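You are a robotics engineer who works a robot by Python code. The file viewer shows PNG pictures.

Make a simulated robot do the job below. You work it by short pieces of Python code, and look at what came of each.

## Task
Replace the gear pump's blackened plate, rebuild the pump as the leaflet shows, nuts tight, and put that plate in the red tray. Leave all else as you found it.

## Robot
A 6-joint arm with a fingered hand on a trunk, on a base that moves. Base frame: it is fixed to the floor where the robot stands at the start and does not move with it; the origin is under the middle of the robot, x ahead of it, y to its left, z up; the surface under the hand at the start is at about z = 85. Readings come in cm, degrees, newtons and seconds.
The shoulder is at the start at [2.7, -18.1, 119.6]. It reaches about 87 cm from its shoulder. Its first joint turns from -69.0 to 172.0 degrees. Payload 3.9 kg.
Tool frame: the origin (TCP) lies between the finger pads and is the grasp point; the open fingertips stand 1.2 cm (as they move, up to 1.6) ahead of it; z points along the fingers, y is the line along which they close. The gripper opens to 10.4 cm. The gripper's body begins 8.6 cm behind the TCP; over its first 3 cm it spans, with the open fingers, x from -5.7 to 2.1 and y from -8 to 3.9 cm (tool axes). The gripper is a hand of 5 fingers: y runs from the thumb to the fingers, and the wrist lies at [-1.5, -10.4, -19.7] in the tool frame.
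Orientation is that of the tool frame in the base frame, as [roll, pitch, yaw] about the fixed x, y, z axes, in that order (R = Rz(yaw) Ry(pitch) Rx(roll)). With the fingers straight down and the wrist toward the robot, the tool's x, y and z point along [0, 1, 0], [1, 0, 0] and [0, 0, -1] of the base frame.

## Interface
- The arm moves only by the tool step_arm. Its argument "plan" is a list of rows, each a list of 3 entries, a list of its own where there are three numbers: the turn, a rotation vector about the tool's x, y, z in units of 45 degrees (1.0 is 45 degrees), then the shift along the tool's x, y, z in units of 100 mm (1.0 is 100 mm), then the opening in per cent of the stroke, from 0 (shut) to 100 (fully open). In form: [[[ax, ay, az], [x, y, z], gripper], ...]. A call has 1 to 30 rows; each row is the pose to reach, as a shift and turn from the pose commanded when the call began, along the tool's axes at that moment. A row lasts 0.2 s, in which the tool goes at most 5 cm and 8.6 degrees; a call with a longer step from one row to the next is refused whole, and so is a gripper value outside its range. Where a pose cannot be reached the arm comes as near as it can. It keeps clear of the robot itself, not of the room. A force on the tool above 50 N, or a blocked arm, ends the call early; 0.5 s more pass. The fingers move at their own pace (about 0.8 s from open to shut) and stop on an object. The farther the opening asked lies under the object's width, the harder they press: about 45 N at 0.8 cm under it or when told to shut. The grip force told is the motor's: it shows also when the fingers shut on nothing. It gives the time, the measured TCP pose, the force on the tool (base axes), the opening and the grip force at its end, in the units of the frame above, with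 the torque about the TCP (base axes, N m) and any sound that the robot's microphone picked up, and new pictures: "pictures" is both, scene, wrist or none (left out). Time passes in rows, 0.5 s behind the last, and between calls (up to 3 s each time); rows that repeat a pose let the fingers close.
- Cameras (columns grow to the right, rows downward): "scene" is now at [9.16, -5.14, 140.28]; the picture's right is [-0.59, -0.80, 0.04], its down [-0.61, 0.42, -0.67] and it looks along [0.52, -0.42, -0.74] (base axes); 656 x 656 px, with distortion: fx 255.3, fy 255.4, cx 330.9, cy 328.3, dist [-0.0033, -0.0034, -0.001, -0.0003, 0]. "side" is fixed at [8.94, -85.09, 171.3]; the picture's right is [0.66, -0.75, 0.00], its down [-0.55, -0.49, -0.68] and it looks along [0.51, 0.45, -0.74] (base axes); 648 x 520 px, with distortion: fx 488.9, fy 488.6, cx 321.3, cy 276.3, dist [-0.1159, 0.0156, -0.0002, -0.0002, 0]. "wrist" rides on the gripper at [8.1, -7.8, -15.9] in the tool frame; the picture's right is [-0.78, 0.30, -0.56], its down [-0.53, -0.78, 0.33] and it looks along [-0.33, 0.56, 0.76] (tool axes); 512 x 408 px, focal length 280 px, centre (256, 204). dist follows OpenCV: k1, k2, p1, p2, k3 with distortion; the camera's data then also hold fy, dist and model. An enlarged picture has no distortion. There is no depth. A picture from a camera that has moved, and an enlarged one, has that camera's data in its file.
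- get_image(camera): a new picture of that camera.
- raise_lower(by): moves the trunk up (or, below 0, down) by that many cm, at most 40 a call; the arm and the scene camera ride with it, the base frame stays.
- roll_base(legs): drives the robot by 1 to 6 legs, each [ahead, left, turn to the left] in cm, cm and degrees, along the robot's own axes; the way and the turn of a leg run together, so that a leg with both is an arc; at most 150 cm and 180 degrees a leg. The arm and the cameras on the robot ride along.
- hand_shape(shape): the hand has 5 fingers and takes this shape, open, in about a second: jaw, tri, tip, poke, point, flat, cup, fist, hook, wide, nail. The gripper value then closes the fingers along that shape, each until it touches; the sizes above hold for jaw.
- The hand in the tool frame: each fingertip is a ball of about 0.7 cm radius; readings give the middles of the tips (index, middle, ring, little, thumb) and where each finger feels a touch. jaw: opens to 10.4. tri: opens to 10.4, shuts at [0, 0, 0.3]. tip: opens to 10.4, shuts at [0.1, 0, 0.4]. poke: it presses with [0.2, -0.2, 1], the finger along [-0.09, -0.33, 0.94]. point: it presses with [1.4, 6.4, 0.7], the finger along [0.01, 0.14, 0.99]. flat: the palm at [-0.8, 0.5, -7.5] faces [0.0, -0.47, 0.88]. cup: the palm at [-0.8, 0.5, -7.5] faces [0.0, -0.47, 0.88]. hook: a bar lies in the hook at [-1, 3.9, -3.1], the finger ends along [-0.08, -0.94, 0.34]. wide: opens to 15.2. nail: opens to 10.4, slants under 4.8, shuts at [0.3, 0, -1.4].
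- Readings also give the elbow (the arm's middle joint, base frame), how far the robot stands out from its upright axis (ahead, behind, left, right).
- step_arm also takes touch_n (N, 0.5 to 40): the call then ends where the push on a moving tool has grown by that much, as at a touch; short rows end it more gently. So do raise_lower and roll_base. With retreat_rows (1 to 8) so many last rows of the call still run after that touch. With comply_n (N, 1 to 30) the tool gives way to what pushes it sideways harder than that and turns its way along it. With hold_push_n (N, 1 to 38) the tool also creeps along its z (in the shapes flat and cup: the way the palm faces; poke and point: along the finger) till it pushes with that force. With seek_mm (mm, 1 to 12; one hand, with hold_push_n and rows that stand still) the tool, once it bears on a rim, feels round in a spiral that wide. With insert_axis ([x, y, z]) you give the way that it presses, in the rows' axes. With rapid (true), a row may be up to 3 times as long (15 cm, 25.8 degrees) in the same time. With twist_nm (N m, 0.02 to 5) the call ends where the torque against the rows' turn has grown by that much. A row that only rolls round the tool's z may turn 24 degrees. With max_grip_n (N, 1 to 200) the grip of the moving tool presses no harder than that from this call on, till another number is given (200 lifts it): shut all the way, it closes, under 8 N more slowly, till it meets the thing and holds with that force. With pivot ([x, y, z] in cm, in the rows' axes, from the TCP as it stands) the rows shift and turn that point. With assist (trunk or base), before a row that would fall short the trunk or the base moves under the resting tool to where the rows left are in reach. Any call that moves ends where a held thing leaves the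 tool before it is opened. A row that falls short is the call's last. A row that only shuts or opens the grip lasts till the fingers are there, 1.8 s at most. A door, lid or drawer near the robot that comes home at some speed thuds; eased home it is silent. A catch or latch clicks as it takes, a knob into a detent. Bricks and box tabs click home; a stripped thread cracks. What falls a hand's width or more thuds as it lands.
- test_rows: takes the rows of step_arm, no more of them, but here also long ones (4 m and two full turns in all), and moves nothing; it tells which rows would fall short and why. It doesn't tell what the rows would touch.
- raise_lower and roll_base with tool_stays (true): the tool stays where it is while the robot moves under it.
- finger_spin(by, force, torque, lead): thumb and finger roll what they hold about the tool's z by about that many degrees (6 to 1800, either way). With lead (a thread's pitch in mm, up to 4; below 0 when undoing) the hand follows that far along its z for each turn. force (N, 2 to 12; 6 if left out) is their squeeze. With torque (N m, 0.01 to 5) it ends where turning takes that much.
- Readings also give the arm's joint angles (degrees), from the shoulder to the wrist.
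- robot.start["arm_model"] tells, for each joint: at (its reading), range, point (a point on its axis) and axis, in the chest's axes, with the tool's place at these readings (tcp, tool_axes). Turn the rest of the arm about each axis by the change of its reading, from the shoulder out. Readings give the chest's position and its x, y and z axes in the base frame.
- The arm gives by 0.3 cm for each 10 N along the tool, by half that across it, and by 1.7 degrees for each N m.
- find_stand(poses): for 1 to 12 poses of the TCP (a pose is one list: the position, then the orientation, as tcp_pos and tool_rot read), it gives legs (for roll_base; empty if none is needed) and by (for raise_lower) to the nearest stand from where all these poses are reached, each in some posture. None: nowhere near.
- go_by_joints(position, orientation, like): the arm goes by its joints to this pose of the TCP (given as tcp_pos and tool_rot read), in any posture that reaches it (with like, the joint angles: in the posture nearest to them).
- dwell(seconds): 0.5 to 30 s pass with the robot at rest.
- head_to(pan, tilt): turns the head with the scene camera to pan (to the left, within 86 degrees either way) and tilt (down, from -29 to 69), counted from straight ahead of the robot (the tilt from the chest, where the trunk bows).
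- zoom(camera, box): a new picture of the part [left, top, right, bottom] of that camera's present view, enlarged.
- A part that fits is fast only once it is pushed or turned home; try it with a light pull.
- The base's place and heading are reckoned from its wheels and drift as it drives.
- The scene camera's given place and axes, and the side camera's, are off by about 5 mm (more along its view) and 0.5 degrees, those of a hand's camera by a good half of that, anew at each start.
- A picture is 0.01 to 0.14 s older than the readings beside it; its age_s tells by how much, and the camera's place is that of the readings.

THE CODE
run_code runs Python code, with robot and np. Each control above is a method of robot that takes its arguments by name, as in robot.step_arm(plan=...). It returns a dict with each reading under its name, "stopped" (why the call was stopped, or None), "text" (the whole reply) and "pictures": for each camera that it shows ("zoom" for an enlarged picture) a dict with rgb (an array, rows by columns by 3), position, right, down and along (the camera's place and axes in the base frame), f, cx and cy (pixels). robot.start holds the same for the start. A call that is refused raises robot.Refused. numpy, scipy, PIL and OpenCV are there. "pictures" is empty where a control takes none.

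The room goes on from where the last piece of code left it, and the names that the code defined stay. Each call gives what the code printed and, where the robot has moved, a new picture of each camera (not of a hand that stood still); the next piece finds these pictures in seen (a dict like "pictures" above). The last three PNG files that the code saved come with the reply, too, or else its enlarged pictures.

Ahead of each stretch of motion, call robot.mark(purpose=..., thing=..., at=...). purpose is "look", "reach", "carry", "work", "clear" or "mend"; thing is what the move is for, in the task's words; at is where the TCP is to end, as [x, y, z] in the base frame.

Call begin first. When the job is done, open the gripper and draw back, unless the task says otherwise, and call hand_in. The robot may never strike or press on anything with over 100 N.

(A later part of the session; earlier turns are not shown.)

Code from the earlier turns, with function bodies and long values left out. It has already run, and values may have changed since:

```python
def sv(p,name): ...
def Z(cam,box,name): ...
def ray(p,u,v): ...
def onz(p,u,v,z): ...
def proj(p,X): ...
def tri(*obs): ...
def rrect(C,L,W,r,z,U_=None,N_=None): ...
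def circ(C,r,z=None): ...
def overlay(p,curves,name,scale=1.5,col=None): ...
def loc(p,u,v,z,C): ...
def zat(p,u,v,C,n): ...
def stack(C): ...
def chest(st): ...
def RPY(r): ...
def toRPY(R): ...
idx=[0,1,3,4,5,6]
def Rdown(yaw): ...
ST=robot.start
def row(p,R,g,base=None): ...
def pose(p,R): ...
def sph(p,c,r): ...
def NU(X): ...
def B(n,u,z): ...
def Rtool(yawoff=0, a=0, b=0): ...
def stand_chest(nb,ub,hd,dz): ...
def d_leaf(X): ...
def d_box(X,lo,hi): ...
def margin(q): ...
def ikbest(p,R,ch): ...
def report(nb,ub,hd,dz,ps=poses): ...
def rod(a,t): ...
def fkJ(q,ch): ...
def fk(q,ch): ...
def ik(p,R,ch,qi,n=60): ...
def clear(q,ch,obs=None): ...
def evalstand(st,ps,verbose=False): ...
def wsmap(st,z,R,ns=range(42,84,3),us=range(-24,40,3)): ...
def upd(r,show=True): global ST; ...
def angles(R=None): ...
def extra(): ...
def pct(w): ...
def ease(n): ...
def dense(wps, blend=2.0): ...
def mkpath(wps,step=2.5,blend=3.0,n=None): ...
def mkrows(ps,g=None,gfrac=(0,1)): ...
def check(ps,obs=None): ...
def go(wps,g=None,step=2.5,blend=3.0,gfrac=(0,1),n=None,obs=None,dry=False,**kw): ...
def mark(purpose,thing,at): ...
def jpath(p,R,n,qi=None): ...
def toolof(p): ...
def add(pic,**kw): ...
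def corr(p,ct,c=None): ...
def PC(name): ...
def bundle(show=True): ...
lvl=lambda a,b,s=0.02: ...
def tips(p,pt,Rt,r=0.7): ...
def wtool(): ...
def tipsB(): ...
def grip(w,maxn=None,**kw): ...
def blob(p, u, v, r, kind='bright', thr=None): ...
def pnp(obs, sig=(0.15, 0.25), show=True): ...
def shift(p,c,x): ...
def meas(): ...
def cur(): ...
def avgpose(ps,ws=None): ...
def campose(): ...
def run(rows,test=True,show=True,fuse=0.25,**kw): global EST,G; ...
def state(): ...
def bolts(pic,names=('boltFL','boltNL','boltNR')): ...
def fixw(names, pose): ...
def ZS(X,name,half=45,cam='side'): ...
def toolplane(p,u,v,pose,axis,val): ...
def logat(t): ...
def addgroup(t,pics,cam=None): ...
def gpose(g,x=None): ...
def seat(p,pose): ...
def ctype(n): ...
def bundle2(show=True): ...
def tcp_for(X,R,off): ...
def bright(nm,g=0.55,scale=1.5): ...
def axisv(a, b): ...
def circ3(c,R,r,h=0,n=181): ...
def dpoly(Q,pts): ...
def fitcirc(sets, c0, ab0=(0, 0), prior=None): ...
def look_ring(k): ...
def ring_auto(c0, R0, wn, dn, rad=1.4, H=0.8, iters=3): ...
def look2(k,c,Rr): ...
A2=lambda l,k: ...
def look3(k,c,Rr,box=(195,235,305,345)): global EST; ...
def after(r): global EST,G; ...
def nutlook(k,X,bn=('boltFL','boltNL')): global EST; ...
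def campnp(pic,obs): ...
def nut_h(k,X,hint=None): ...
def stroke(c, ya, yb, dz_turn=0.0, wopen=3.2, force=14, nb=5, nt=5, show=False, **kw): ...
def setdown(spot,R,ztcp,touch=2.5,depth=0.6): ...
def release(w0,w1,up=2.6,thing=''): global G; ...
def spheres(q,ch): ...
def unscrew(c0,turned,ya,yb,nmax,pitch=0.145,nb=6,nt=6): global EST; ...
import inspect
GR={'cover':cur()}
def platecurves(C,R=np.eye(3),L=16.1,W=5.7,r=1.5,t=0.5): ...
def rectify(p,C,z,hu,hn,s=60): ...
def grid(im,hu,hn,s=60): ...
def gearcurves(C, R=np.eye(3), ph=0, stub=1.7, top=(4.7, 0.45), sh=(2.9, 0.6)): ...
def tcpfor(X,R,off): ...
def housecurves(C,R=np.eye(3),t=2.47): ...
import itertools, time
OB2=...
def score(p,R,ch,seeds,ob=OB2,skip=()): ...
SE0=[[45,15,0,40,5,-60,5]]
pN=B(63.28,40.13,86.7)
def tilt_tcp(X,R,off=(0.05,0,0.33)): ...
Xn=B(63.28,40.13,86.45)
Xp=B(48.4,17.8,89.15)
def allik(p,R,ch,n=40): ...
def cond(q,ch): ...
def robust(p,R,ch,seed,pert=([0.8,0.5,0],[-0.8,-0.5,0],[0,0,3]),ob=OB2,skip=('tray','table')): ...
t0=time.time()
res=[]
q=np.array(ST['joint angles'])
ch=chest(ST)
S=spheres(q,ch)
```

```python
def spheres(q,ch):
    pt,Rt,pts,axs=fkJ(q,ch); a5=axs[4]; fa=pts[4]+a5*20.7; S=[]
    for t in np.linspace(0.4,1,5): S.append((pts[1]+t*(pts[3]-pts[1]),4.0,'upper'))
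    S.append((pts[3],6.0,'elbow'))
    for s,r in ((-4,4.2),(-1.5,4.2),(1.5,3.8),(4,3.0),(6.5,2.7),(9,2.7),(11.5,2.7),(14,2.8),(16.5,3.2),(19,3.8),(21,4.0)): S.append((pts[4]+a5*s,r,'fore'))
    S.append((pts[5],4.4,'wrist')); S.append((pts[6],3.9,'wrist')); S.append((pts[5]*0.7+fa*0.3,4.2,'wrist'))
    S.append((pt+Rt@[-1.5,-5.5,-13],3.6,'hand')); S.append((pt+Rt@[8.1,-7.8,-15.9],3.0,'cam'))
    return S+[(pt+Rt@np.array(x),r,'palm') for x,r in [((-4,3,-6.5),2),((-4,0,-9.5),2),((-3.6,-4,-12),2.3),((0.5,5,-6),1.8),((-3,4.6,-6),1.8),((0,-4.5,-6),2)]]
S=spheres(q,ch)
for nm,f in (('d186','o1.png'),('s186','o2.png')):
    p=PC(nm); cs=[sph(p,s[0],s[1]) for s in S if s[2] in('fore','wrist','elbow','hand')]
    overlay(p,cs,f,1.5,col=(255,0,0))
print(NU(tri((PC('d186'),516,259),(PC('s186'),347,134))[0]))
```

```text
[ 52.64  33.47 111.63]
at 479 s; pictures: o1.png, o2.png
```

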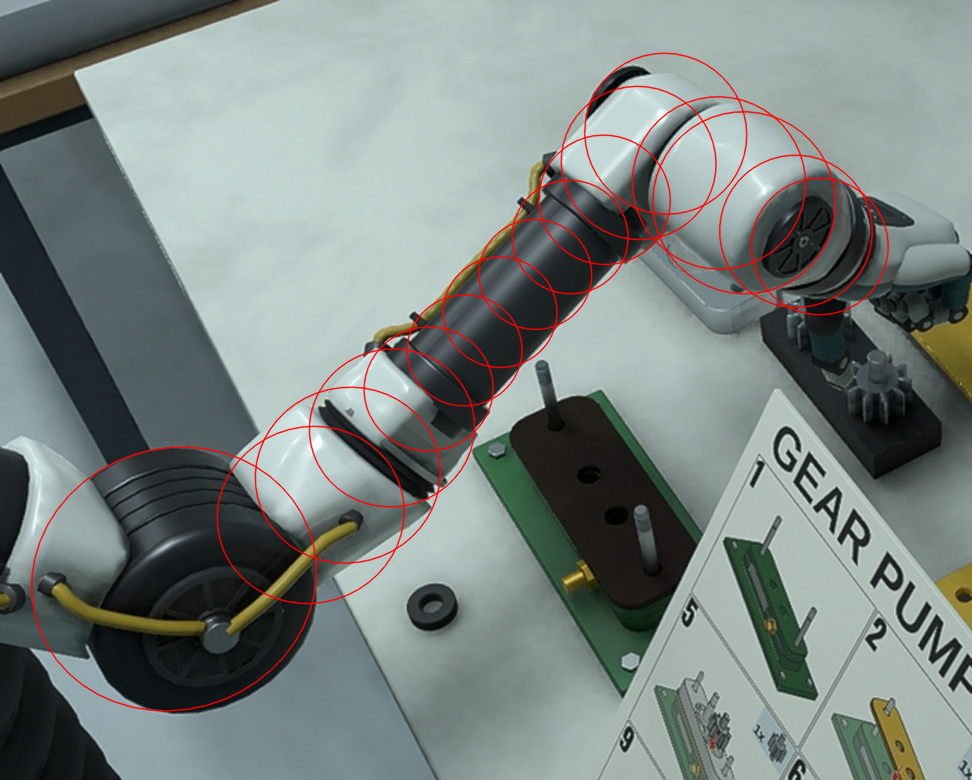

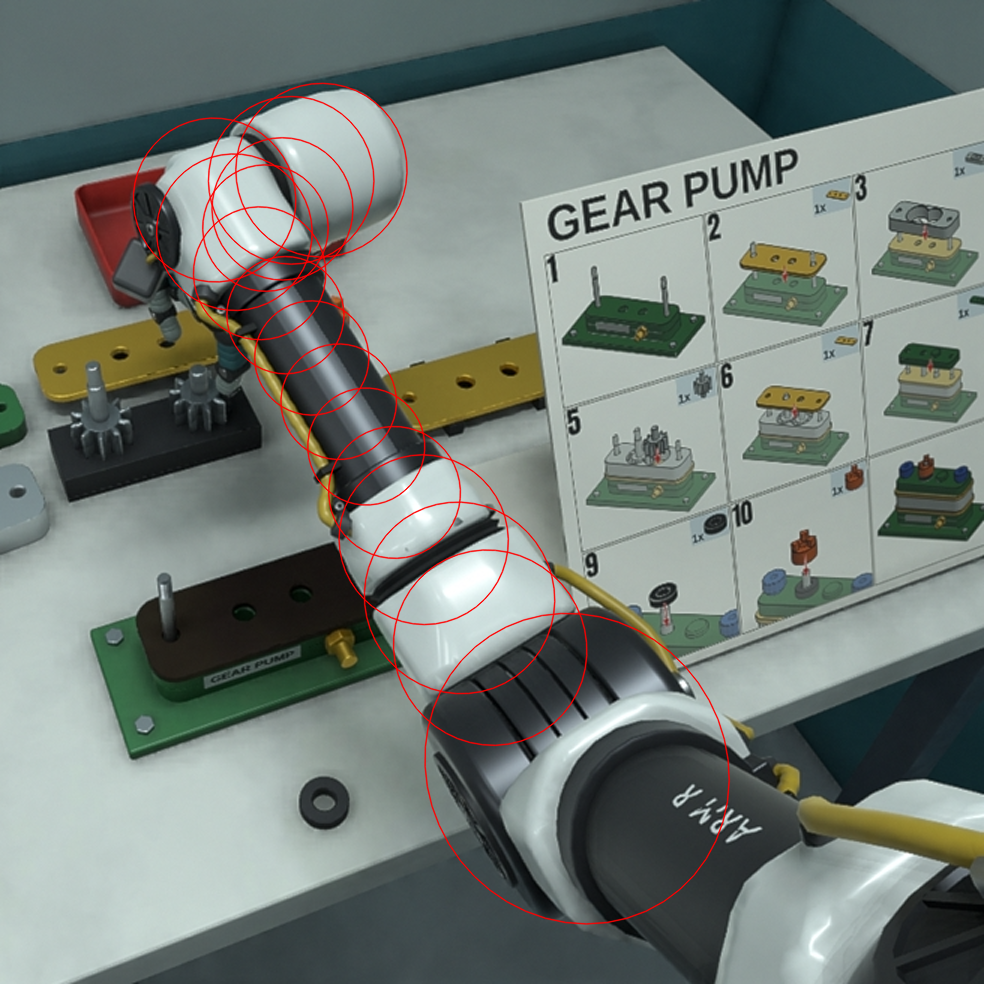

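```python
src=inspect.getsource(clear).replace('33.9','33.5').replace('[52.4,111.5]','[52.6,111.6]'); exec(src)
t0=time.time(); res=[]
for nb,ub,hd,dz in itertools.product((0,4,8),(-12,-8,-4,0,4),(-15,0,15,30),(0,5,10)):
    ch=stand_chest(nb,ub,hd,dz)
    for yaw,a in ((0,40),(0,48),(-6,44)):
        R=Rtool(yaw,a); o=robust(tilt_tcp(Xn,R),R,ch,[10,40,0,70,-10,-55,35],pert=([0.3,0.3,0],[0,0,3]))
        if o:
            v2=max(score(B(87.3,26.8,86.4),Rtool(0,aa),ch,SE0,skip=('tray','table'))[0] for aa in (0,20))
            v3,q3,c3=score(tilt_tcp(Xp,R),R,ch,[[0,20,0,115,-35,-75,35]],skip=('tray','stud','table'))
            res.append((o,(nb,ub,hd,dz),yaw,a,round(v2,1),round(v3,1)))
res.sort(key=lambda x:-min(x[0][0][0],x[0][0][1]/3))
for r_ in res[:10]: print(r_)
print(); res.sort(key=lambda x:-min(x[0][0][0],x[0][0][1]/3,x[4]))
for r_ in res[:12]: print(r_)
print(); 
for r_ in [x for x in res if x[1]==(0,0,0,10) or x[1]==(0,-4,0,10)]: print(r_)
print(time.time()-t0,len(res))
```

```text
((array([ 1.5, 41.7,  6.9]), 5, array([ 41.,  19.,  54., -17., -48., -13.])), (0, -12, -15, 5), 0, 40, -99, -2.0)
((array([ 1.5, 37.6,  5. ]), 8, array([ 42.,  17.,  42., -22., -38.,  -7.])), (0, -12, -15, 10), 0, 40, -99, -2.0)
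((array([ 1.4, 42.6,  6.9]), 6, array([ 31.,  20.,  59., -17., -45.,  -9.])), (4, -12, -15, 10), 0, 40, -99, -2.0)
((array([ 1.3, 36.9,  5.8]), 7, array([ 39.,  14.,  48., -26., -43.,  -5.])), (0, -8, -15, 10), 0, 40, -99, -2.0)
((array([ 1.2, 39.2,  5.9]), 6, array([ 43.,  16.,  47., -30., -48.,  -3.])), (0, -12, -15, 5), -6, 44, -99, -2.0)
((array([ 1.1, 42.9,  8. ]), 5, array([ 42.,  20.,  62., -13., -57., -17.])), (0, -12, -15, 0), 0, 40, -99, -2.0)
((array([ 1.1, 37.9,  7.4]), 5, array([ 38.,  15.,  59., -21., -52., -11.])), (0, -8, -15, 5), 0, 40, -99, -2.0)
((array([ 1.1, 33.1,  6.3]), 6, array([ 37.,  10.,  53., -30., -46.,  -3.])), (0, -4, -15, 10), 0, 40, -99, -2.0)
((array([ 1.1, 44.3,  8.3]), 5, array([ 31.,  21.,  68., -13., -54., -13.])), (4, -12, -15, 5), 0, 40, -99, -2.0)
((array([ 1.1, 38.7,  7.2]), 6, array([ 29.,  16.,  64., -21., -49.,  -7.])), (4, -8, -15, 10), 0, 40, -99, -2.0)

((array([ 1.5, 41.7,  6.9]), 5, array([ 41.,  19.,  54., -17., -48., -13.])), (0, -12, -15, 5), 0, 40, -99, -2.0)
((array([ 1.5, 37.6,  5. ]), 8, array([ 42.,  17.,  42., -22., -38.,  -7.])), (0, -12, -15, 10), 0, 40, -99, -2.0)
((array([ 1.4, 42.6,  6.9]), 6, array([ 31.,  20.,  59., -17., -45.,  -9.])), (4, -12, -15, 10), 0, 40, -99, -2.0)
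((array([ 1.3, 36.9,  5.8]), 7, array([ 39.,  14.,  48., -26., -43.,  -5.])), (0, -8, -15, 10), 0, 40, -99, -2.0)
((array([ 1.2, 39.2,  5.9]), 6, array([ 43.,  16.,  47., -30., -48.,  -3.])), (0, -12, -15, 5), -6, 44, -99, -2.0)
((array([ 1.1, 42.9,  8. ]), 5, array([ 42.,  20.,  62., -13., -57., -17.])), (0, -12, -15, 0), 0, 40, -99, -2.0)
((array([ 1.1, 37.9,  7.4]), 5, array([ 38.,  15.,  59., -21., -52., -11.])), (0, -8, -15, 5), 0, 40, -99, -2.0)
((array([ 1.1, 33.1,  6.3]), 6, array([ 37.,  10.,  53., -30., -46.,  -3.])), (0, -4, -15, 10), 0, 40, -99, -2.0)
((array([ 1.1, 44.3,  8.3]), 5, array([ 31.,  21.,  68., -13., -54., -13.])), (4, -12, -15, 5), 0, 40, -99, -2.0)
((array([ 1.1, 38.7,  7.2]), 6, array([ 29.,  16.,  64., -21., -49.,  -7.])), (4, -8, -15, 10), 0, 40, -99, -2.0)
((array([ 1.1, 45.3,  7.8]), 5, array([ 22.,  22.,  71., -14., -50.,  -8.])), (8, -12, -15, 10), 0, 40, -99, -2.0)
((array([ 1. , 28.8,  3.8]), 9, array([ 45.,  15.,  34., -38., -38.,   7.])), (0, -12, -15, 10), -6, 44, -99, -2.0)

12.310300350189209 43
at 479 s; pictures: none, as the robot has not moved
```

```python
for st in [(0,0,0,10),(0,-8,0,10),(4,-12,0,10),(8,-8,0,5),(0,-12,15,10)]:
    ch=stand_chest(*st); print(st)
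    for yaw,a in ((0,36),(0,44),(0,52),(0,60),(-8,44)):
        R=Rtool(yaw,a); q,e=ik(tilt_tcp(Xn,R),R,ch,[20,30,0,70,-20,-50,15],60); c=clear(q,ch,OB2)
        S=spheres(q,ch)
        print('  ',yaw,a,np.round(q[idx]),round(e,2),{k:x for k,x in c.items() if x[0]<4.5},[np.round(NU(s[0])) for s in S if s[2] in('wrist',)][:2])
```

```text
(0, 0, 0, 10)
   0 36 [ 20.  26.  73. -15. -59.   7.] 0.0 {'leaf': (1.3, 'wrist'), 'stud': (1.2, 'fore'), 'table': (4.3, 'palm')} [array([ 53.,  30., 104.]), array([ 56.,  32., 100.])]
   0 44 [ 20.  23.  70. -27. -57.   8.] 0.0 {'leaf': (3.6, 'wrist'), 'stud': (-0.9, 'fore'), 'table': (3.7, 'palm')} [array([ 53.,  27., 102.]), array([56., 30., 99.])]
   0 52 [ 21.  20.  65. -39. -55.  11.] 0.0 {'stud': (-2.1, 'fore'), 'table': (1.9, 'cam')} [array([ 53.,  25., 100.]), array([56., 29., 97.])]
   0 60 [ 22.  18.  60. -51. -53.  15.] 0.0 {'stud': (-1.5, 'fore'), 'table': (-0.6, 'cam')} [array([53., 24., 98.]), array([56., 27., 96.])]
   -8 44 [ 25.  21.  64. -32. -61.  14.] 0.0 {'stud': (-0.4, 'fore'), 'gear': (3.2, 'cam'), 'table': (3.7, 'palm')} [array([ 55.,  26., 102.]), array([58., 29., 99.])]
(0, -8, 0, 10)
   0 36 [ 19.  35.  67.  -6. -51.   5.] 0.0 {'leaf': (1.3, 'wrist'), 'stud': (1.4, 'fore'), 'table': (4.3, 'palm')} [array([ 53.,  30., 104.]), array([ 56.,  32., 100.])]
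   0 44 [ 20.  31.  64. -18. -50.   7.] 0.0 {'leaf': (3.6, 'wrist'), 'stud': (-0.7, 'fore'), 'table': (3.7, 'palm')} [array([ 53.,  27., 102.]), array([56., 30., 99.])]
   0 52 [ 20.  29.  60. -31. -48.  11.] 0.0 {'stud': (-1.8, 'fore'), 'table': (1.9, 'cam')} [array([ 53.,  25., 100.]), array([56., 29., 97.])]
   0 60 [ 21.  27.  55. -45. -46.  17.] 0.0 {'stud': (-1.5, 'fore'), 'table': (-0.6, 'cam')} [array([53., 24., 98.]), array([56., 27., 96.])]
   -8 44 [ 25.  29.  58. -24. -54.  13.] 0.0 {'stud': (0.1, 'fore'), 'gear': (3.2, 'cam'), 'table': (3.7, 'palm')} [array([ 55.,  26., 102.]), array([58., 29., 99.])]
(4, -12, 0, 10)
   0 36 [  8.  43.  74.   1. -50.  10.] 0.0 {'leaf': (1.3, 'wrist'), 'stud': (1.2, 'fore'), 'table': (4.3, 'palm')} [array([ 53.,  30., 104.]), array([ 56.,  32., 100.])]
   0 44 [  9.  39.  71. -12. -49.  11.] 0.0 {'leaf': (3.6, 'wrist'), 'stud': (-1.0, 'fore'), 'table': (3.7, 'palm')} [array([ 53.,  27., 102.]), array([56., 30., 99.])]
   0 52 [ 10.  35.  68. -25. -48.  14.] 0.0 {'stud': (-2.1, 'fore'), 'table': (1.9, 'cam')} [array([ 53.,  25., 100.]), array([56., 29., 97.])]
   0 60 [ 11.  33.  63. -38. -47.  18.] 0.0 {'stud': (-1.6, 'fore'), 'table': (-0.6, 'cam')} [array([53., 24., 98.]), array([56., 27., 96.])]
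   -8 44 [ 14.  36.  67. -17. -55.  15.] 0.0 {'stud': (-0.1, 'fore'), 'gear': (3.2, 'cam'), 'table': (3.7, 'palm')} [array([ 55.,  26., 102.]), array([58., 29., 99.])]
(8, -8, 0, 5)
   0 36 [ -5.  51.  96.   4. -62.  21.] 0.0 {'leaf': (1.3, 'wrist'), 'stud': (0.8, 'fore'), 'table': (4.3, 'palm')} [array([ 53.,  30., 104.]), array([ 56.,  32., 100.])]
   0 44 [ -2.  45.  94.  -8. -64.  17.] 0.0 {'leaf': (3.6, 'wrist'), 'stud': (-1.4, 'fore'), 'table': (3.7, 'palm')} [array([ 53.,  27., 102.]), array([56., 30., 99.])]
   0 52 [ -0.  39.  91. -20. -64.  13.] 0.0 {'stud': (-2.9, 'fore'), 'table': (1.9, 'cam')} [array([ 53.,  25., 100.]), array([56., 29., 97.])]
   0 60 [  1.  35.  87. -31. -62.  12.] 0.0 {'stud': (-1.7, 'fore'), 'table': (-0.6, 'cam')} [array([53., 24., 98.]), array([56., 27., 96.])]
   -8 44 [  4.  40.  90. -12. -70.  17.] 0.0 {'stud': (-1.0, 'fore'), 'gear': (3.2, 'cam'), 'table': (3.7, 'palm')} [array([ 55.,  26., 102.]), array([58., 29., 99.])]
(0, -12, 15, 10)
   0 36 [-19.  64.  72.  10. -41.  41.] 0.0 {'leaf': (1.3, 'wrist'), 'stud': (0.6, 'fore'), 'table': (4.3, 'palm')} [array([ 53.,  30., 104.]), array([ 56.,  32., 100.])]
   0 44 [-14.  58.  70.  -1. -46.  38.] 0.0 {'leaf': (3.6, 'wrist'), 'stud': (-1.7, 'fore'), 'table': (3.7, 'palm')} [array([ 53.,  27., 102.]), array([56., 30., 99.])]
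   0 52 [ -9.  53.  67. -13. -49.  35.] 0.0 {'stud': (-3.4, 'fore'), 'table': (1.9, 'cam')} [array([ 53.,  25., 100.]), array([56., 29., 97.])]
   0 60 [ -5.  48.  62. -25. -51.  35.] 0.0 {'stud': (-3.2, 'fore'), 'table': (-0.6, 'cam')} [array([53., 24., 98.]), array([56., 27., 96.])]
   -8 44 [ -6.  54.  67.  -2. -53.  36.] 0.0 {'stud': (-0.7, 'fore'), 'gear': (3.2, 'cam'), 'table': (3.7, 'palm')} [array([ 55.,  26., 102.]), array([58., 29., 99.])]
at 479 s; pictures: none, as the robot has not moved
```

```python
ch=stand_chest(0,-4,0,10)
for yaw in (-4,-8,-12,-16):
    for a in (28,32,36):
        out=[]
        for b in (0,-3):
            R=Rtool(yaw,a,b); q,e=ik(tilt_tcp(Xn,R),R,ch,[20,30,0,70,-20,-50,15],60); c=clear(q,ch,OB2); out.append((c['leaf'],c['stud']))
        print(yaw,a,out)
def rng_yaw(p,ch,ob):
    q0_,e=ik(p,Rtool(20),ch,[0,30,0,120,25,-85,15],60); out=[]
    for sg in (-1,1):
        q=q0_; last=20
        for y in np.arange(20,20+sg*121,sg*5):
            q,e=ik(p,Rtool(y),ch,q,40); c=clear(q,ch,ob)
            if e>0.05 or margin(q)<3 or c['col'][0]<-3 or c['leaf'][0]<1.5: break
            last=y
        out.append(last)
    return out
for st in [(0,0,0,10),(0,-4,0,10),(0,-8,0,10),(-2,-6,0,10),(-2,-8,0,10),(0,-12,0,10),(0,-8,-10,10),(0,-4,10,10),(-3,-4,10,10),(-3,-8,10,10)]:
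    ch=stand_chest(*st); o={}
    for nm,p,R,seed in [('new',tilt_tcp(Xn,Rtool(-8,33)),Rtool(-8,33),[20,30,0,70,-20,-50,15]),('place',tilt_tcp(Xp,Rtool(-4,33)),Rtool(-4,33),[0,10,0,115,-35,-75,35]),
        ('drive',B(48.4,16,94),Rtool(0),[0,10,0,120,0,-90,15]),('ring',B(37.4,16.7,85),Rtool(20),[-20,30,0,130,25,-75,15]),('coup',B(73.5,32.1,86.6),Rtool(-10),SE0[0]),('nutR',B(74.4,22,86.5),Rtool(0),SE0[0]),('cover',B(72.5,0,86.6),Rtool(5),SE0[0]),('house',B(63.6,-0.7,86.9),Rtool(5),SE0[0])]:
        q,e=ik(p,R,ch,seed,80); c=clear(q,ch,OB2); o[nm]=(round(e,1),round(margin(q)),c['col'][0]) if e>0.05 else (round(margin(q)),c['col'][0])
    print(st,o,'L',rng_yaw(B(48.36,11.49,95.5),ch,OB2),'R',rng_yaw(B(48.42,24.1,95.5),ch,OB2))
```

```text
-4 28 [((0.2, 'wrist'), (3.4, 'fore')), ((0.9, 'wrist'), (4.1, 'fore'))]
-4 32 [((1.2, 'wrist'), (2.4, 'fore')), ((1.9, 'wrist'), (3.0, 'fore'))]
-4 36 [((2.3, 'wrist'), (1.4, 'fore')), ((3.0, 'wrist'), (2.1, 'fore'))]
-8 28 [((1.0, 'wrist'), (3.3, 'fore')), ((1.7, 'wrist'), (4.0, 'fore'))]
-8 32 [((2.1, 'wrist'), (2.3, 'fore')), ((2.7, 'wrist'), (3.1, 'fore'))]
-8 36 [((3.2, 'wrist'), (1.4, 'fore')), ((3.9, 'wrist'), (2.3, 'fore'))]
-12 28 [((1.8, 'wrist'), (3.2, 'fore')), ((2.4, 'wrist'), (4.0, 'fore'))]
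-12 32 [((3.0, 'wrist'), (2.4, 'fore')), ((3.6, 'wrist'), (3.1, 'fore'))]
-12 36 [((4.2, 'wrist'), (1.6, 'fore')), ((4.8, 'wrist'), (2.3, 'fore'))]
-16 28 [((2.7, 'wrist'), (3.3, 'fore')), ((3.2, 'wrist'), (4.0, 'fore'))]
-16 32 [((3.9, 'wrist'), (2.6, 'fore')), ((4.4, 'wrist'), (3.2, 'fore'))]
-16 36 [((5.1, 'wrist'), (1.8, 'fore')), ((5.7, 'wrist'), (2.5, 'fore'))]
(0, 0, 0, 10) {'new': (48, 7.8), 'place': (11, -6.0), 'drive': (17, 0.4), 'ring': (11, 4.2), 'coup': (41, 11.1), 'nutR': (38, 9.6), 'cover': (17, 6.1), 'house': (12, -2.1)} L [np.int64(15), np.int64(100)] R [np.int64(-65), np.int64(20)]
(0, -4, 0, 10) {'new': (52, 9.1), 'place': (19, -6.0), 'drive': (16, 6.4), 'ring': (12, 8.2), 'coup': (34, 12.6), 'nutR': (42, 10.6), 'cover': (21, 5.6), 'house': (16, -1.6)} L [np.int64(-5), np.int64(105)] R [20, 20]
(0, -8, 0, 10) {'new': (56, 10.4), 'place': (28, -1.8), 'drive': (15, 12.1), 'ring': (16, 10.5), 'coup': (0.1, 14, 15.3), 'nutR': (37, 11.8), 'cover': (25, 5.6), 'house': (21, -0.8)} L [np.int64(-30), np.int64(110)] R [20, 20]
(-2, -6, 0, 10) {'new': (53, 9.8), 'place': (24, -3.8), 'drive': (19, 8.5), 'ring': (15, 10.9), 'coup': (1.8, 0, 16.5), 'nutR': (14, 14.4), 'cover': (23, 7.7), 'house': (20, 0.1)} L [np.int64(-20), np.int64(105)] R [20, 20]
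(-2, -8, 0, 10) {'new': (54, 10.4), 'place': (28, -1.4), 'drive': (19, 11.0), 'ring': (17, 12.1), 'coup': (3.3, 7, 15.8), 'nutR': (0.4, 23, 13.5), 'cover': (25, 7.7), 'house': (22, 0.4)} L [np.int64(-35), np.int64(105)] R [20, 20]
(0, -12, 0, 10) {'new': (56, 11.5), 'place': (32, 3.1), 'drive': (0.1, 17, 19.1), 'ring': (3.5, 16, 11.9), 'coup': (2.7, 24, 14.6), 'nutR': (26, 13.6), 'cover': (29, 6.0), 'house': (27, 0.5)} L [np.int64(-65), np.int64(25)] R [20, 20]
(0, -8, -10, 10) {'new': (43, 8.3), 'place': (14, -6.0), 'drive': (23, 2.7), 'ring': (16, 8.4), 'coup': (3.0, 0, 16.1), 'nutR': (11.0, 11, 14.0), 'cover': (15, 8.0), 'house': (10, -1.5)} L [np.int64(5), np.int64(90)] R [np.int64(-80), np.int64(60)]
(0, -4, 10, 10) {'new': (54, 13.0), 'place': (29, 1.5), 'drive': (2.9, 9, 13.4), 'ring': (1.1, 8, 7.9), 'coup': (50, 13.4), 'nutR': (56, 11.3), 'cover': (32, 5.2), 'house': (28, 0.4)} L [20, 20] R [20, 20]
(-3, -4, 10, 10) {'new': (56, 12.5), 'place': (29, 2.4), 'drive': (15, 17.3), 'ring': (0.2, 10, 10.9), 'coup': (29, 14.5), 'nutR': (40, 12.5), 'cover': (33, 7.4), 'house': (30, 1.8)} L [np.int64(-50), np.int64(25)] R [20, 20]
(-3, -8, 10, 10) {'new': (60, 13.3), 'place': (29, 6.0), 'drive': (13.3, 11, 15.6), 'ring': (6.0, 10, 10.3), 'coup': (1.0, 21, 15.4), 'nutR': (33, 13.8), 'cover': (37, 7.9), 'house': (35, 3.4)} L [20, 20] R [20, 20]
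at 479 s; pictures: none, as the robot has not moved
```

```python
def rng_yaw(p,ch,ob,y0,seed):
    q0_,e=ik(p,Rtool(y0),ch,seed,80); out=[]
    if e>0.05: return None
    for sg in (-1,1):
        q=q0_; last=y0; worst=99; mq=0
        for y in np.arange(y0,y0+sg*121,sg*5):
            qn,e=ik(p,Rtool(y),ch,q,40); c=clear(qn,ch,ob)
            if e>0.05 or margin(qn)<3 or c['col'][0]<-3 or c['leaf'][0]<1.2 or np.abs(qn-q).max()>14: break
            last=int(y); q=qn
        out.append(last)
    return out
for st in [(0,-6,0,10),(0,-7,0,10),(0,-4,5,10),(-1,-4,5,10),(-1,-5,5,10),(-1.5,-3,8,10),(-2,-2,10,10),(-2,0,12,10),(0,-6,0,12),(0,-6,0,7)]:
    ch=stand_chest(*st); o={}
    for nm,p,R,seed in [('new',tilt_tcp(Xn,Rtool(-8,32,-2)),Rtool(-8,32,-2),[20,30,0,70,-20,-50,15]),('place',tilt_tcp(Xp,Rtool(-2,32,-2)),Rtool(-2,32,-2),[0,10,0,115,-35,-75,35]),
        ('drive',B(48.4,16,94),Rtool(0),[0,20,0,120,10,-90,15]),('idler',B(48.4,19.6,93),Rtool(18),[0,35,0,120,30,-80,15]),('ring',B(37.4,16.7,85),Rtool(10),[-20,30,0,130,25,-75,15]),('coup',B(73.5,32.1,86.6),Rtool(-10),SE0[0]),('nutR',B(74.4,22,86.5),Rtool(0),SE0[0]),('house',B(63.6,-0.7,86.9),Rtool(5),SE0[0])]:
        q,e=ik(p,R,ch,seed,80); c=clear(q,ch,OB2); o[nm]=('X',round(e,1)) if e>0.05 else (round(margin(q)),c['col'][0],round(cond(q,ch)))
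    print(st,o,'L',rng_yaw(B(48.36,11.49,95.5),ch,OB2,20,[0,30,0,120,25,-85,15]),'R',rng_yaw(B(48.42,24.1,95.5),ch,OB2,-20,[10,20,0,115,-5,-95,40]))
```

```text
(0, -6, 0, 10) {'new': (54, 9.9, 8), 'place': (24, -3.8, 9), 'drive': (15, 9.1, 5), 'idler': (19, 18.1, 2), 'ring': (13, 8.2, 5), 'coup': (28, 13.6, 3), 'nutR': (39, 11.1, 5), 'house': (19, -1.2, 10)} L [-15, 110] R [-60, -20]
(0, -7, 0, 10) {'new': (55, 10.2, 8), 'place': (26, -2.6, 9), 'drive': (15, 10.5, 4), 'idler': ('X', 0.4), 'ring': (14, 9.0, 4), 'coup': (22, 14.3, 2), 'nutR': (38, 11.5, 5), 'house': (20, -1.0, 10)} L [-25, 110] R None
(0, -4, 5, 10) {'new': (52, 11.1, 9), 'place': (27, -2.2, 9), 'drive': (12, 11.8, 4), 'idler': ('X', 17.8), 'ring': (12, 7.3, 4), 'coup': (43, 12.6, 5), 'nutR': (49, 10.6, 7), 'house': (22, -1.0, 10)} L [-25, 120] R None
(-1, -4, 5, 10) {'new': (53, 10.9, 8), 'place': (28, -1.9, 9), 'drive': (14, 11.4, 4), 'idler': ('X', 8.4), 'ring': (13, 7.9, 4), 'coup': (36, 13.2, 4), 'nutR': (44, 11.1, 6), 'house': (23, -0.4, 10)} L [-25, 115] R None
(-1, -5, 5, 10) {'new': (54, 11.3, 8), 'place': (30, -0.6, 9), 'drive': (14, 13.0, 3), 'idler': ('X', 16.3), 'ring': (13, 8.8, 4), 'coup': (34, 13.6, 4), 'nutR': (43, 11.4, 5), 'house': (24, -0.2, 10)} L [-35, 120] R None
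(-1.5, -3, 8, 10) {'new': (52, 11.7, 8), 'place': (29, -0.4, 9), 'drive': (13, 13.3, 3), 'idler': ('X', 20.7), 'ring': (13, 7.9, 4), 'coup': (41, 13.2, 5), 'nutR': (47, 11.3, 6), 'house': (25, 0.2, 10)} L [-40, 120] R None
(-2, -2, 10, 10) {'new': (51, 12.2, 8), 'place': (28, 0.3, 9), 'drive': (13, 14.0, 3), 'idler': ('X', 24.5), 'ring': (12, 7.8, 4), 'coup': (42, 13.3, 5), 'nutR': (48, 11.4, 6), 'house': (27, 0.6, 10)} L [-45, 40] R None
(-2, 0, 12, 10) {'new': (49, 12.4, 8), 'place': (27, -0.5, 9), 'drive': (12, 13.1, 3), 'idler': ('X', 14.3), 'ring': (11, 6.5, 4), 'coup': (48, 13.1, 6), 'nutR': (52, 11.2, 7), 'house': (27, 0.6, 10)} L [-40, 40] R None
(0, -6, 0, 12) {'new': (53, 9.6, 8), 'place': (24, -3.8, 9), 'drive': (18, 8.3, 5), 'idler': (21, 15.9, 4), 'ring': (16, 8.1, 6), 'coup': ('X', 0.2), 'nutR': (33, 11.4, 4), 'house': (19, -1.4, 10)} L [-15, 110] R [-70, -10]
(0, -6, 0, 7) {'new': (51, 10.5, 9), 'place': (24, -3.8, 9), 'drive': (12, 10.4, 4), 'idler': ('X', 4.7), 'ring': (8, 8.3, 3), 'coup': (38, 13.2, 4), 'nutR': (45, 11.1, 6), 'house': (19, -0.8, 10)} L [-20, 105] R None
at 479 s; pictures: none, as the robot has not moved
```

```python
def ev(p,R,ch,seed,skip):
    q,e=ik(p,R,ch,seed,60)
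    if e>0.05: return -9,q,None
    c=clear(q,ch,OB2); return min(min(x[0]+(4 if k=='col' else 0) for k,x in c.items() if k not in skip),margin(q)/4,cond(q,ch)*0.8),q,c
t0=time.time(); res=[]
for nb,ub,hd,dz in itertools.product((4,6.5,9),(-10,-7,-4,-1),(0,8,16),(4,7,10,13)):
    ch=stand_chest(nb,ub,hd,dz)
    for a1 in (12,20):
        R1=Rtool(0,a1); vs=[]
        for p,R,seed,skip in [(tilt_tcp(B(87.2,26.8,86.0),R1),R1,[45,15,0,35,0,-50,5],('tray','table')),
                              (tilt_tcp(Xp,Rtool(-10,30)),Rtool(-10,30),[-10,25,0,125,-20,-80,35],('tray','stud','table')),
                              (tilt_tcp(Xp,R1),R1,[-10,30,0,125,-10,-80,35],('tray','stud','table')),
                              (tilt_tcp(Xn,Rtool(-10,30,-2)),Rtool(-10,30,-2),[10,40,0,85,-10,-65,25],('tray','table'))]:
            v,q,c=ev(p,R,ch,seed,skip); vs.append((round(v,1),np.round(q[idx]).astype(int).tolist()))
            if v<0.5: break
        else: res.append((min(v[0] for v in vs),(nb,ub,hd,dz),a1,vs))
res.sort(key=lambda x:-sum(min(v[0],3) for v in x[3])-2*x[0])
for r_ in res[:14]: print(r_)
print(time.time()-t0,len(res))
```

```text
10.069132566452026 0
at 479 s; pictures: none, as the robot has not moved
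```

```python
for st in [(9,-7,0,10),(9,-4,0,10),(9,-7,0,6),(9,-10,0,10),(7,-4,8,10),(9,-8,-8,10),(9,-4,0,14),(5,-7,0,10)]:
    ch=stand_chest(*st); print(st)
    for nm,p,R,seed,skip in [('tray20',tilt_tcp(B(87.2,26.8,86.0),Rtool(0,20)),Rtool(0,20),[45,15,0,35,0,-50,5],('tray','table')),
          ('tray0',B(87.2,26.8,86.3),Rtool(0,0),[45,15,0,35,0,-50,5],('tray','table')),
          ('place',tilt_tcp(Xp,Rtool(-10,30)),Rtool(-10,30),[-10,25,0,125,-20,-80,35],('tray','stud','table')),
          ('old20',tilt_tcp(Xp,Rtool(0,20)),Rtool(0,20),[-10,30,0,125,-10,-80,35],('tray','stud','table')),
          ('new',tilt_tcp(Xn,Rtool(-10,30,-2)),Rtool(-10,30,-2),[10,40,0,85,-10,-65,25],('tray','table'))]:
        q,e=ik(p,R,ch,seed,100); c=clear(q,ch,OB2); print('   ',nm,round(e,1),np.round(q[idx]),round(margin(q)),round(cond(q,ch),1),{k:x for k,x in c.items() if x[0]<3.5 and k!='tray'})
```

```text
(9, -7, 0, 10)
    tray20 3.4 [ 68.  18.   2. -13. -29.   1.] 0 1.2 {}
    tray0 3.7 [ 71.  24.   2.  21. -35. -19.] 0 2.2 {}
    place 0.0 [-11.  -3. 123. -41. -81.   9.] 20 8.1 {'stud': (1.9, 'palm'), 'col': (-6.0, 'elbow')}
    old20 0.0 [-18.  10. 132. -19. -80.  13.] 12 6.2 {'stud': (3.4, 'palm'), 'col': (1.4, 'elbow')}
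    new 0.0 [  1.  42.  88.   1. -66.  25.] 49 7.9 {'leaf': (2.4, 'wrist'), 'stud': (3.1, 'fore')}
(9, -4, 0, 10)
    tray20 2.9 [ 68.  16.   2. -17. -30.   6.] 0 1.0 {}
    tray0 2.8 [ 71.  21.   2.  17. -34. -15.] 0 2.1 {}
    place 0.0 [ -9. -12. 122. -48. -78.   6.] 11 8.2 {'stud': (1.9, 'palm'), 'col': (-6.0, 'elbow')}
    old20 0.0 [-14.  -1. 131. -26. -79.   5.] 13 6.9 {'stud': (3.4, 'palm'), 'col': (-5.2, 'elbow')}
    new 0.0 [  3.  38.  91.  -3. -70.  23.] 45 8.4 {'leaf': (2.4, 'wrist'), 'stud': (3.0, 'fore')}
(9, -7, 0, 6)
    tray20 9.4 [ 68.  19.   8. -13. -36.   1.] 6 0.2 {}
    tray0 2.8 [ 71.  25.   8.  19. -42. -16.] 6 1.1 {}
    place 0.0 [ -8.  -4. 129. -41. -88.   3.] 15 7.4 {'stud': (1.9, 'palm'), 'col': (-6.0, 'elbow')}
    old20 0.0 [-15.  12. 138. -17. -89.  11.] 6 4.9 {'stud': (3.4, 'palm'), 'col': (2.3, 'upper')}
    new 0.0 [ -0.  48.  95.   6. -71.  26.] 44 6.4 {'leaf': (2.4, 'wrist'), 'stud': (3.0, 'fore')}
(9, -10, 0, 10)
    tray20 3.9 [ 68.  20.   2.  -8. -29.  -4.] 0 1.3 {}
    tray0 4.2 [ 50.  27.  39.  23. -51.  -9.] 37 4.1 {}
    place 0.0 [-13.   6. 125. -34. -83.  14.] 19 7.7 {'stud': (1.9, 'palm'), 'col': (-1.1, 'elbow')}
    old20 0.0 [-23.  23. 132. -12. -79.  24.] 12 5.0 {'stud': (3.4, 'palm')}
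    new 0.0 [ -0.  46.  86.   4. -62.  25.] 53 7.5 {'leaf': (2.4, 'wrist'), 'stud': (3.1, 'fore')}
(7, -4, 8, 10)
    tray20 2.9 [ 66.  24.   2. -12. -30.   5.] 0 1.2 {}
    tray0 3.6 [ 66.  30.   7.  23. -38. -15.] 5 1.3 {}
    place 0.0 [-12.   2. 123. -40. -87.  18.] 21 8.1 {'stud': (1.9, 'palm'), 'col': (-3.5, 'elbow')}
    old20 0.0 [-21.  15. 132. -20. -83.  24.] 12 5.7 {'stud': (3.4, 'palm')}
    new 0.0 [-10.  52.  92.   5. -67.  40.] 48 6.0 {'leaf': (1.7, 'fore'), 'stud': (2.9, 'fore')}
(9, -8, -8, 10)
    tray20 5.5 [ 70.  11.   2. -13. -29.  -2.] 0 1.1 {}
    tray0 5.3 [ 55.  16.  35.  15. -51.  -9.] 33 3.9 {}
    place 0.0 [ -6. -11. 119. -44. -75.  -0.] 12 8.3 {'stud': (1.9, 'palm'), 'col': (-6.0, 'elbow')}
    old20 0.0 [-10.  -0. 128. -21. -78.  -3.] 16 7.2 {'stud': (3.4, 'palm'), 'col': (-4.7, 'elbow')}
    new 0.0 [ 15.  29.  81.  -7. -65.  10.] 50 9.5 {'leaf': (2.4, 'wrist'), 'stud': (3.1, 'fore')}
(9, -4, 0, 14)
    tray20 4.9 [ 64.  15.   2. -15. -26.   6.] 0 1.1 {}
    tray0 4.0 [ 50.  21.  35.  17. -46.  -4.] 33 3.9 {}
    place 0.0 [-12. -10. 115. -48. -72.  13.] 13 8.5 {'stud': (1.9, 'palm'), 'col': (-6.0, 'elbow')}
    old20 0.0 [-17.  -1. 124. -27. -71.   9.] 20 7.9 {'stud': (3.4, 'palm'), 'col': (-5.0, 'elbow')}
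    new 0.0 [  4.  34.  84.  -8. -63.  24.] 52 9.3 {'leaf': (2.4, 'wrist'), 'stud': (3.2, 'fore')}
(5, -7, 0, 10)
    tray20 7.3 [ 66.  17.   8.  -9. -32.  -3.] 6 0.2 {}
    tray0 7.2 [ 54.  23.  35.  18. -51.  -8.] 33 3.6 {}
    place 0.0 [ -4.  -0. 117. -38. -83.  10.] 23 8.7 {'stud': (1.9, 'palm'), 'col': (-4.5, 'elbow')}
    old20 0.0 [-10.  12. 126. -17. -81.  12.] 18 6.8 {'stud': (3.4, 'palm'), 'col': (2.4, 'upper')}
    new 0.0 [ 12.  37.  78.  -2. -64.  18.] 51 8.8 {'leaf': (2.4, 'wrist'), 'stud': (3.2, 'fore')}
at 479 s; pictures: none, as the robot has not moved
```

```python
gB=B(48.40,17.45,89.42); Rg=Rtool(0.4); mark('reach','blackened plate',gB); p0,R0=cur()
r=go([(p0+[0,0,1.5],R0),(B(57,18,96),Rtool(7)),(B(48.4,17.45,95),Rg),(gB+[0,0,0.7],Rg)],g=pct(7.0),gfrac=(0,0.5),blend=2.0,step=2.4,max_grip_n=40,obs=OB2); extra()
Z('wrist',[20,110,340,365],'w187'); o=bolts('w187',('boltNL','boltFL')); pt,Rt,_=pnp(o); print(tipsB()); ZS(B(48.4,19,91),'d187',35)
```

```text
check: margin 21.0 max dq 5.6 {'leaf': (6.4, 'wrist'), 'stud': (1.7, 'palm'), 'gear': (4.4, 'palm'), 'table': (8.9, 'palm'), 'tray': (12.7, 'palm'), 'col': (1.3, 'elbow')} q end [ -0.  10.   0. 119.  -1. -83.  18.]
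t 482.7 stop: None | F(NUz) [-0.29  0.08  0.6 ] T [ 0.01 -0.01  0.  ] w 7.04 gf 0.1 q [-0.6, 10.7, 0.0, 119.7, 0.2, -82.6, 17.7]
   meas avg [48.35 17.56 90.07] [ 0.89 -0.17  0.04] EST [48.39 17.48 90.11] [ 0.52 -0.04  0.01]
shape: tip | fingertips: [[0.0, 4.17, 0.38], [-0.91, -0.37, -4.75], [-2.55, -0.7, -5.57], [-3.59, -0.84, -6.24], [0.05, -4.21, 0.3]] | joints allow a turn about the tool's z of: [30.0, -110.0]
pnp [48.37 17.52 90.06] [ 0.84 -0.16  0.11] by cam [48.33 17.52 90.02] read [48.39 17.48 90.11] res [ 0.  0. -0. -0.]
[[52.56 17.44 89.73]
 [48.03 18.39 94.86]
 [47.71 20.04 95.68]
 [47.58 21.08 96.35]
 [44.18 17.47 89.81]]
at 483 s; pictures: scene, wrist, side, w187.png, d187.png
```

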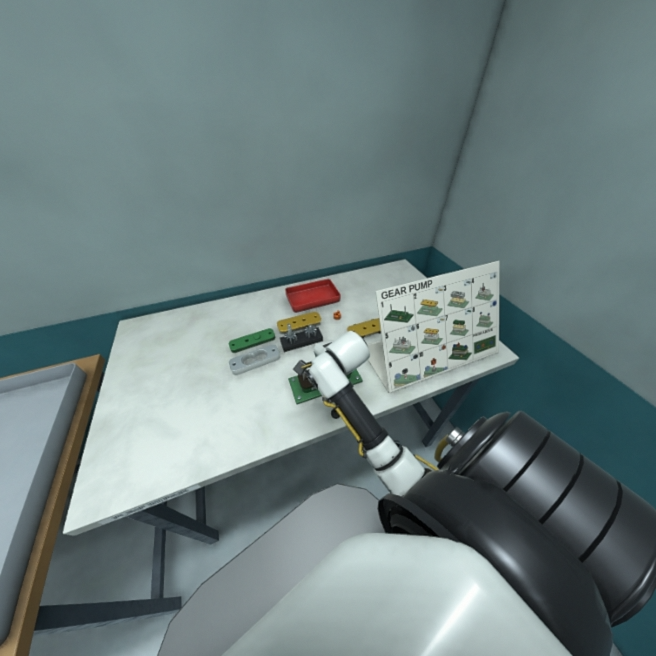

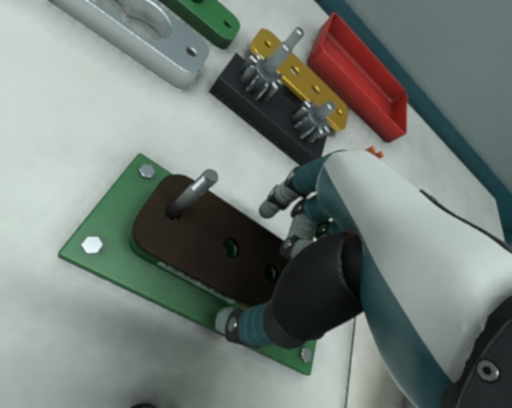

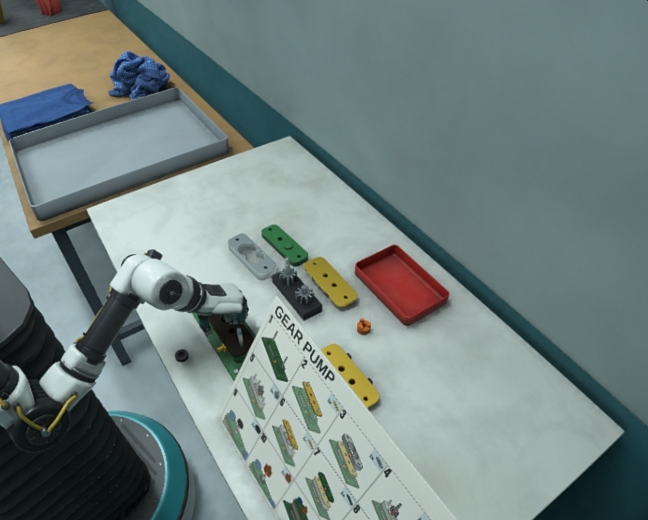

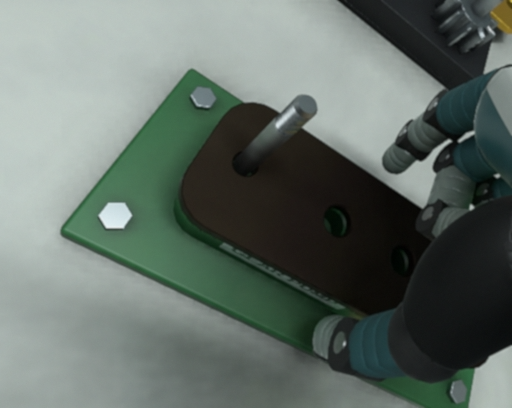

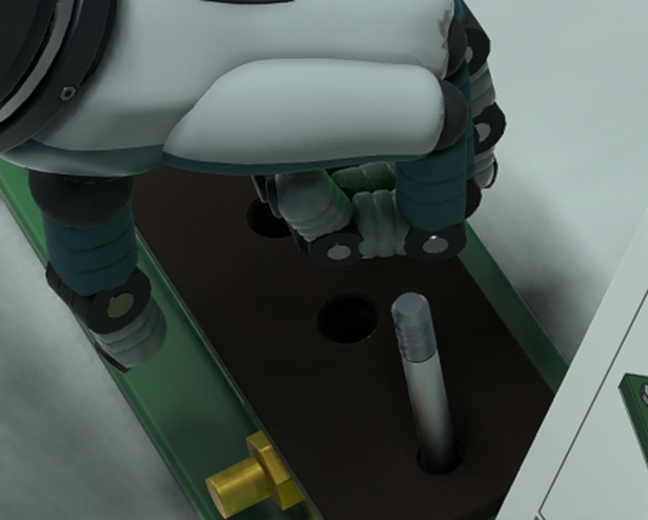

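```python
EST=(pt,avgpose([(pt,Rt),cur()],[0.7,0.3])[1]); gB=B(48.42,17.5,89.40)
r=run([row(pt*0.5+gB*0.5,Rg,pct(6.7)),row(gB,Rg,pct(6.4)),row(gB,Rg,pct(6.4))])
Z('wrist',[20,110,340,365],'w188'); o=bolts('w188',('boltNL','boltFL')); pt,Rt,_=pnp(o); print(tipsB())
if abs(pt[2]-89.38)<0.14:
    r=run([row(*cur(),0)]*3,max_grip_n=19); extra()
    Z('wrist',[20,110,340,365],'w189'); o=bolts('w189',('boltNL','boltFL')); pt,Rt,_=pnp(o); GR['old']=(pt,Rt)
    mark('carry','blackened plate',B(87.2,27,86.4)); p0,R0=cur()
    r=run([row(p0+[0,0,z],R0,0) for z in (0.05,0.25,0.6,1.0,1.35,1.5)],touch_n=10); extra()
    Z('wrist',[20,110,340,365],'w190'); o=bolts('w190',('boltNL','boltFL')); pt,Rt,_=pnp(o); fixw(['w190'],(pt,Rt)); ZS(B(48.4,19,91),'d190',45)
    zz=89.47+pt[2]-GR['old'][0][2]
    overlay(PC('d190'),platecurves(B(48.40,17.8,zz)),'o1.png',1.5); overlay(PC('w190'),platecurves(B(48.40,17.8,zz)),'o2.png',1.6)
```

```text
t 483.8 stop: None | F(NUz) [-0.24 -0.14  0.1 ] T [ 0.03 -0.01 -0.03] w 6.72 gf 0.0 q [-0.5, 9.5, 0.0, 118.4, -1.2, -81.9, 17.3]
   meas avg [48.43 17.34 89.4 ] [ 0.43  0.21 -0.16] EST [48.42 17.46 89.4 ] [ 0.41  0.05 -0.04]
pnp [48.45 17.38 89.45] [ 0.37  0.29 -0.1 ] by cam [48.33 17.33 89.38] read [48.42 17.46 89.4 ] res [ 0.  0.  0. -0.]
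[[52.35 17.43 88.96]
 [48.06 18.37 94.15]
 [47.72 19.96 95.  ]
 [47.61 21.05 95.64]
 [44.33 17.45 89.08]]
t 485.7 stop: None | F(NUz) [-0.8   0.11  0.5 ] T [-0.03 -0.01  0.02] w 4.62 gf 19.0 q [-0.5, 9.5, 0.0, 118.4, -1.2, -81.9, 17.3]
   meas avg [48.43 17.34 89.4 ] [ 0.43  0.2  -0.16] EST [48.42 17.46 89.4 ] [ 0.41  0.05 -0.04]
mean force: [0.19, -0.14, -0.07] | shape: tip | fingertips: [[-0.07, 3.13, 0.4], [-0.93, -0.29, -5.59], [-2.52, -0.59, -6.25], [-3.59, -0.63, -6.91], [-0.01, -3.19, 0.31]] | touch: [[0.0, 2.94, 0.38], -, -, -, [0.0, -2.94, 0.24]] | joints allow a turn about the tool's z of: [30.0, -110.0]
pnp [48.45 17.39 89.46] [ 0.37  0.27 -0.1 ] by cam [48.33 17.34 89.38] read [48.42 17.46 89.4 ] res [ 0.  0.  0. -0.]
t 487.7 stop: stopped in row 6: the force on the tool changed by as much as was asked; the commanded pose now lies on the row's line, as far along as the tool got | F(NUz) [13.17 -0.28 -0.3 ] T [-0.02  0.12  0.06] w 2.65 gf 19.1 q [0.7, 10.0, 0.0, 120.0, -0.8, -83.6, 17.4]
   meas avg [49.06 17.24 90.87] [ 0.39 -0.04  0.72] EST [49.06 17.24 90.87] [ 0.39 -0.04  0.72]
shape: tip | fingertips: [[-0.05, 1.97, 0.3], [-0.85, -0.24, -5.74], [-2.48, -0.38, -6.6], [-3.61, -0.57, -6.96], [0.25, -0.68, -0.34]] | touch: [[-0.19, 2.09, 1.08], -, -, -, -] | joints allow a turn about the tool's z of: [30.0, -110.0] | stopped in row 6: the force on the tool changed by as much as was asked; the commanded pose now lies on the row's line, as far along as the tool got
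pnp [49.11 17.29 90.86] [ 0.44 -0.    0.69] by cam [49.12 17.19 90.77] read [49.06 17.24 90.87] res [-0.    0.01  0.   -0.01]
at 489 s; pictures: scene, wrist, side, d190.png, o1.png, o2.png
```

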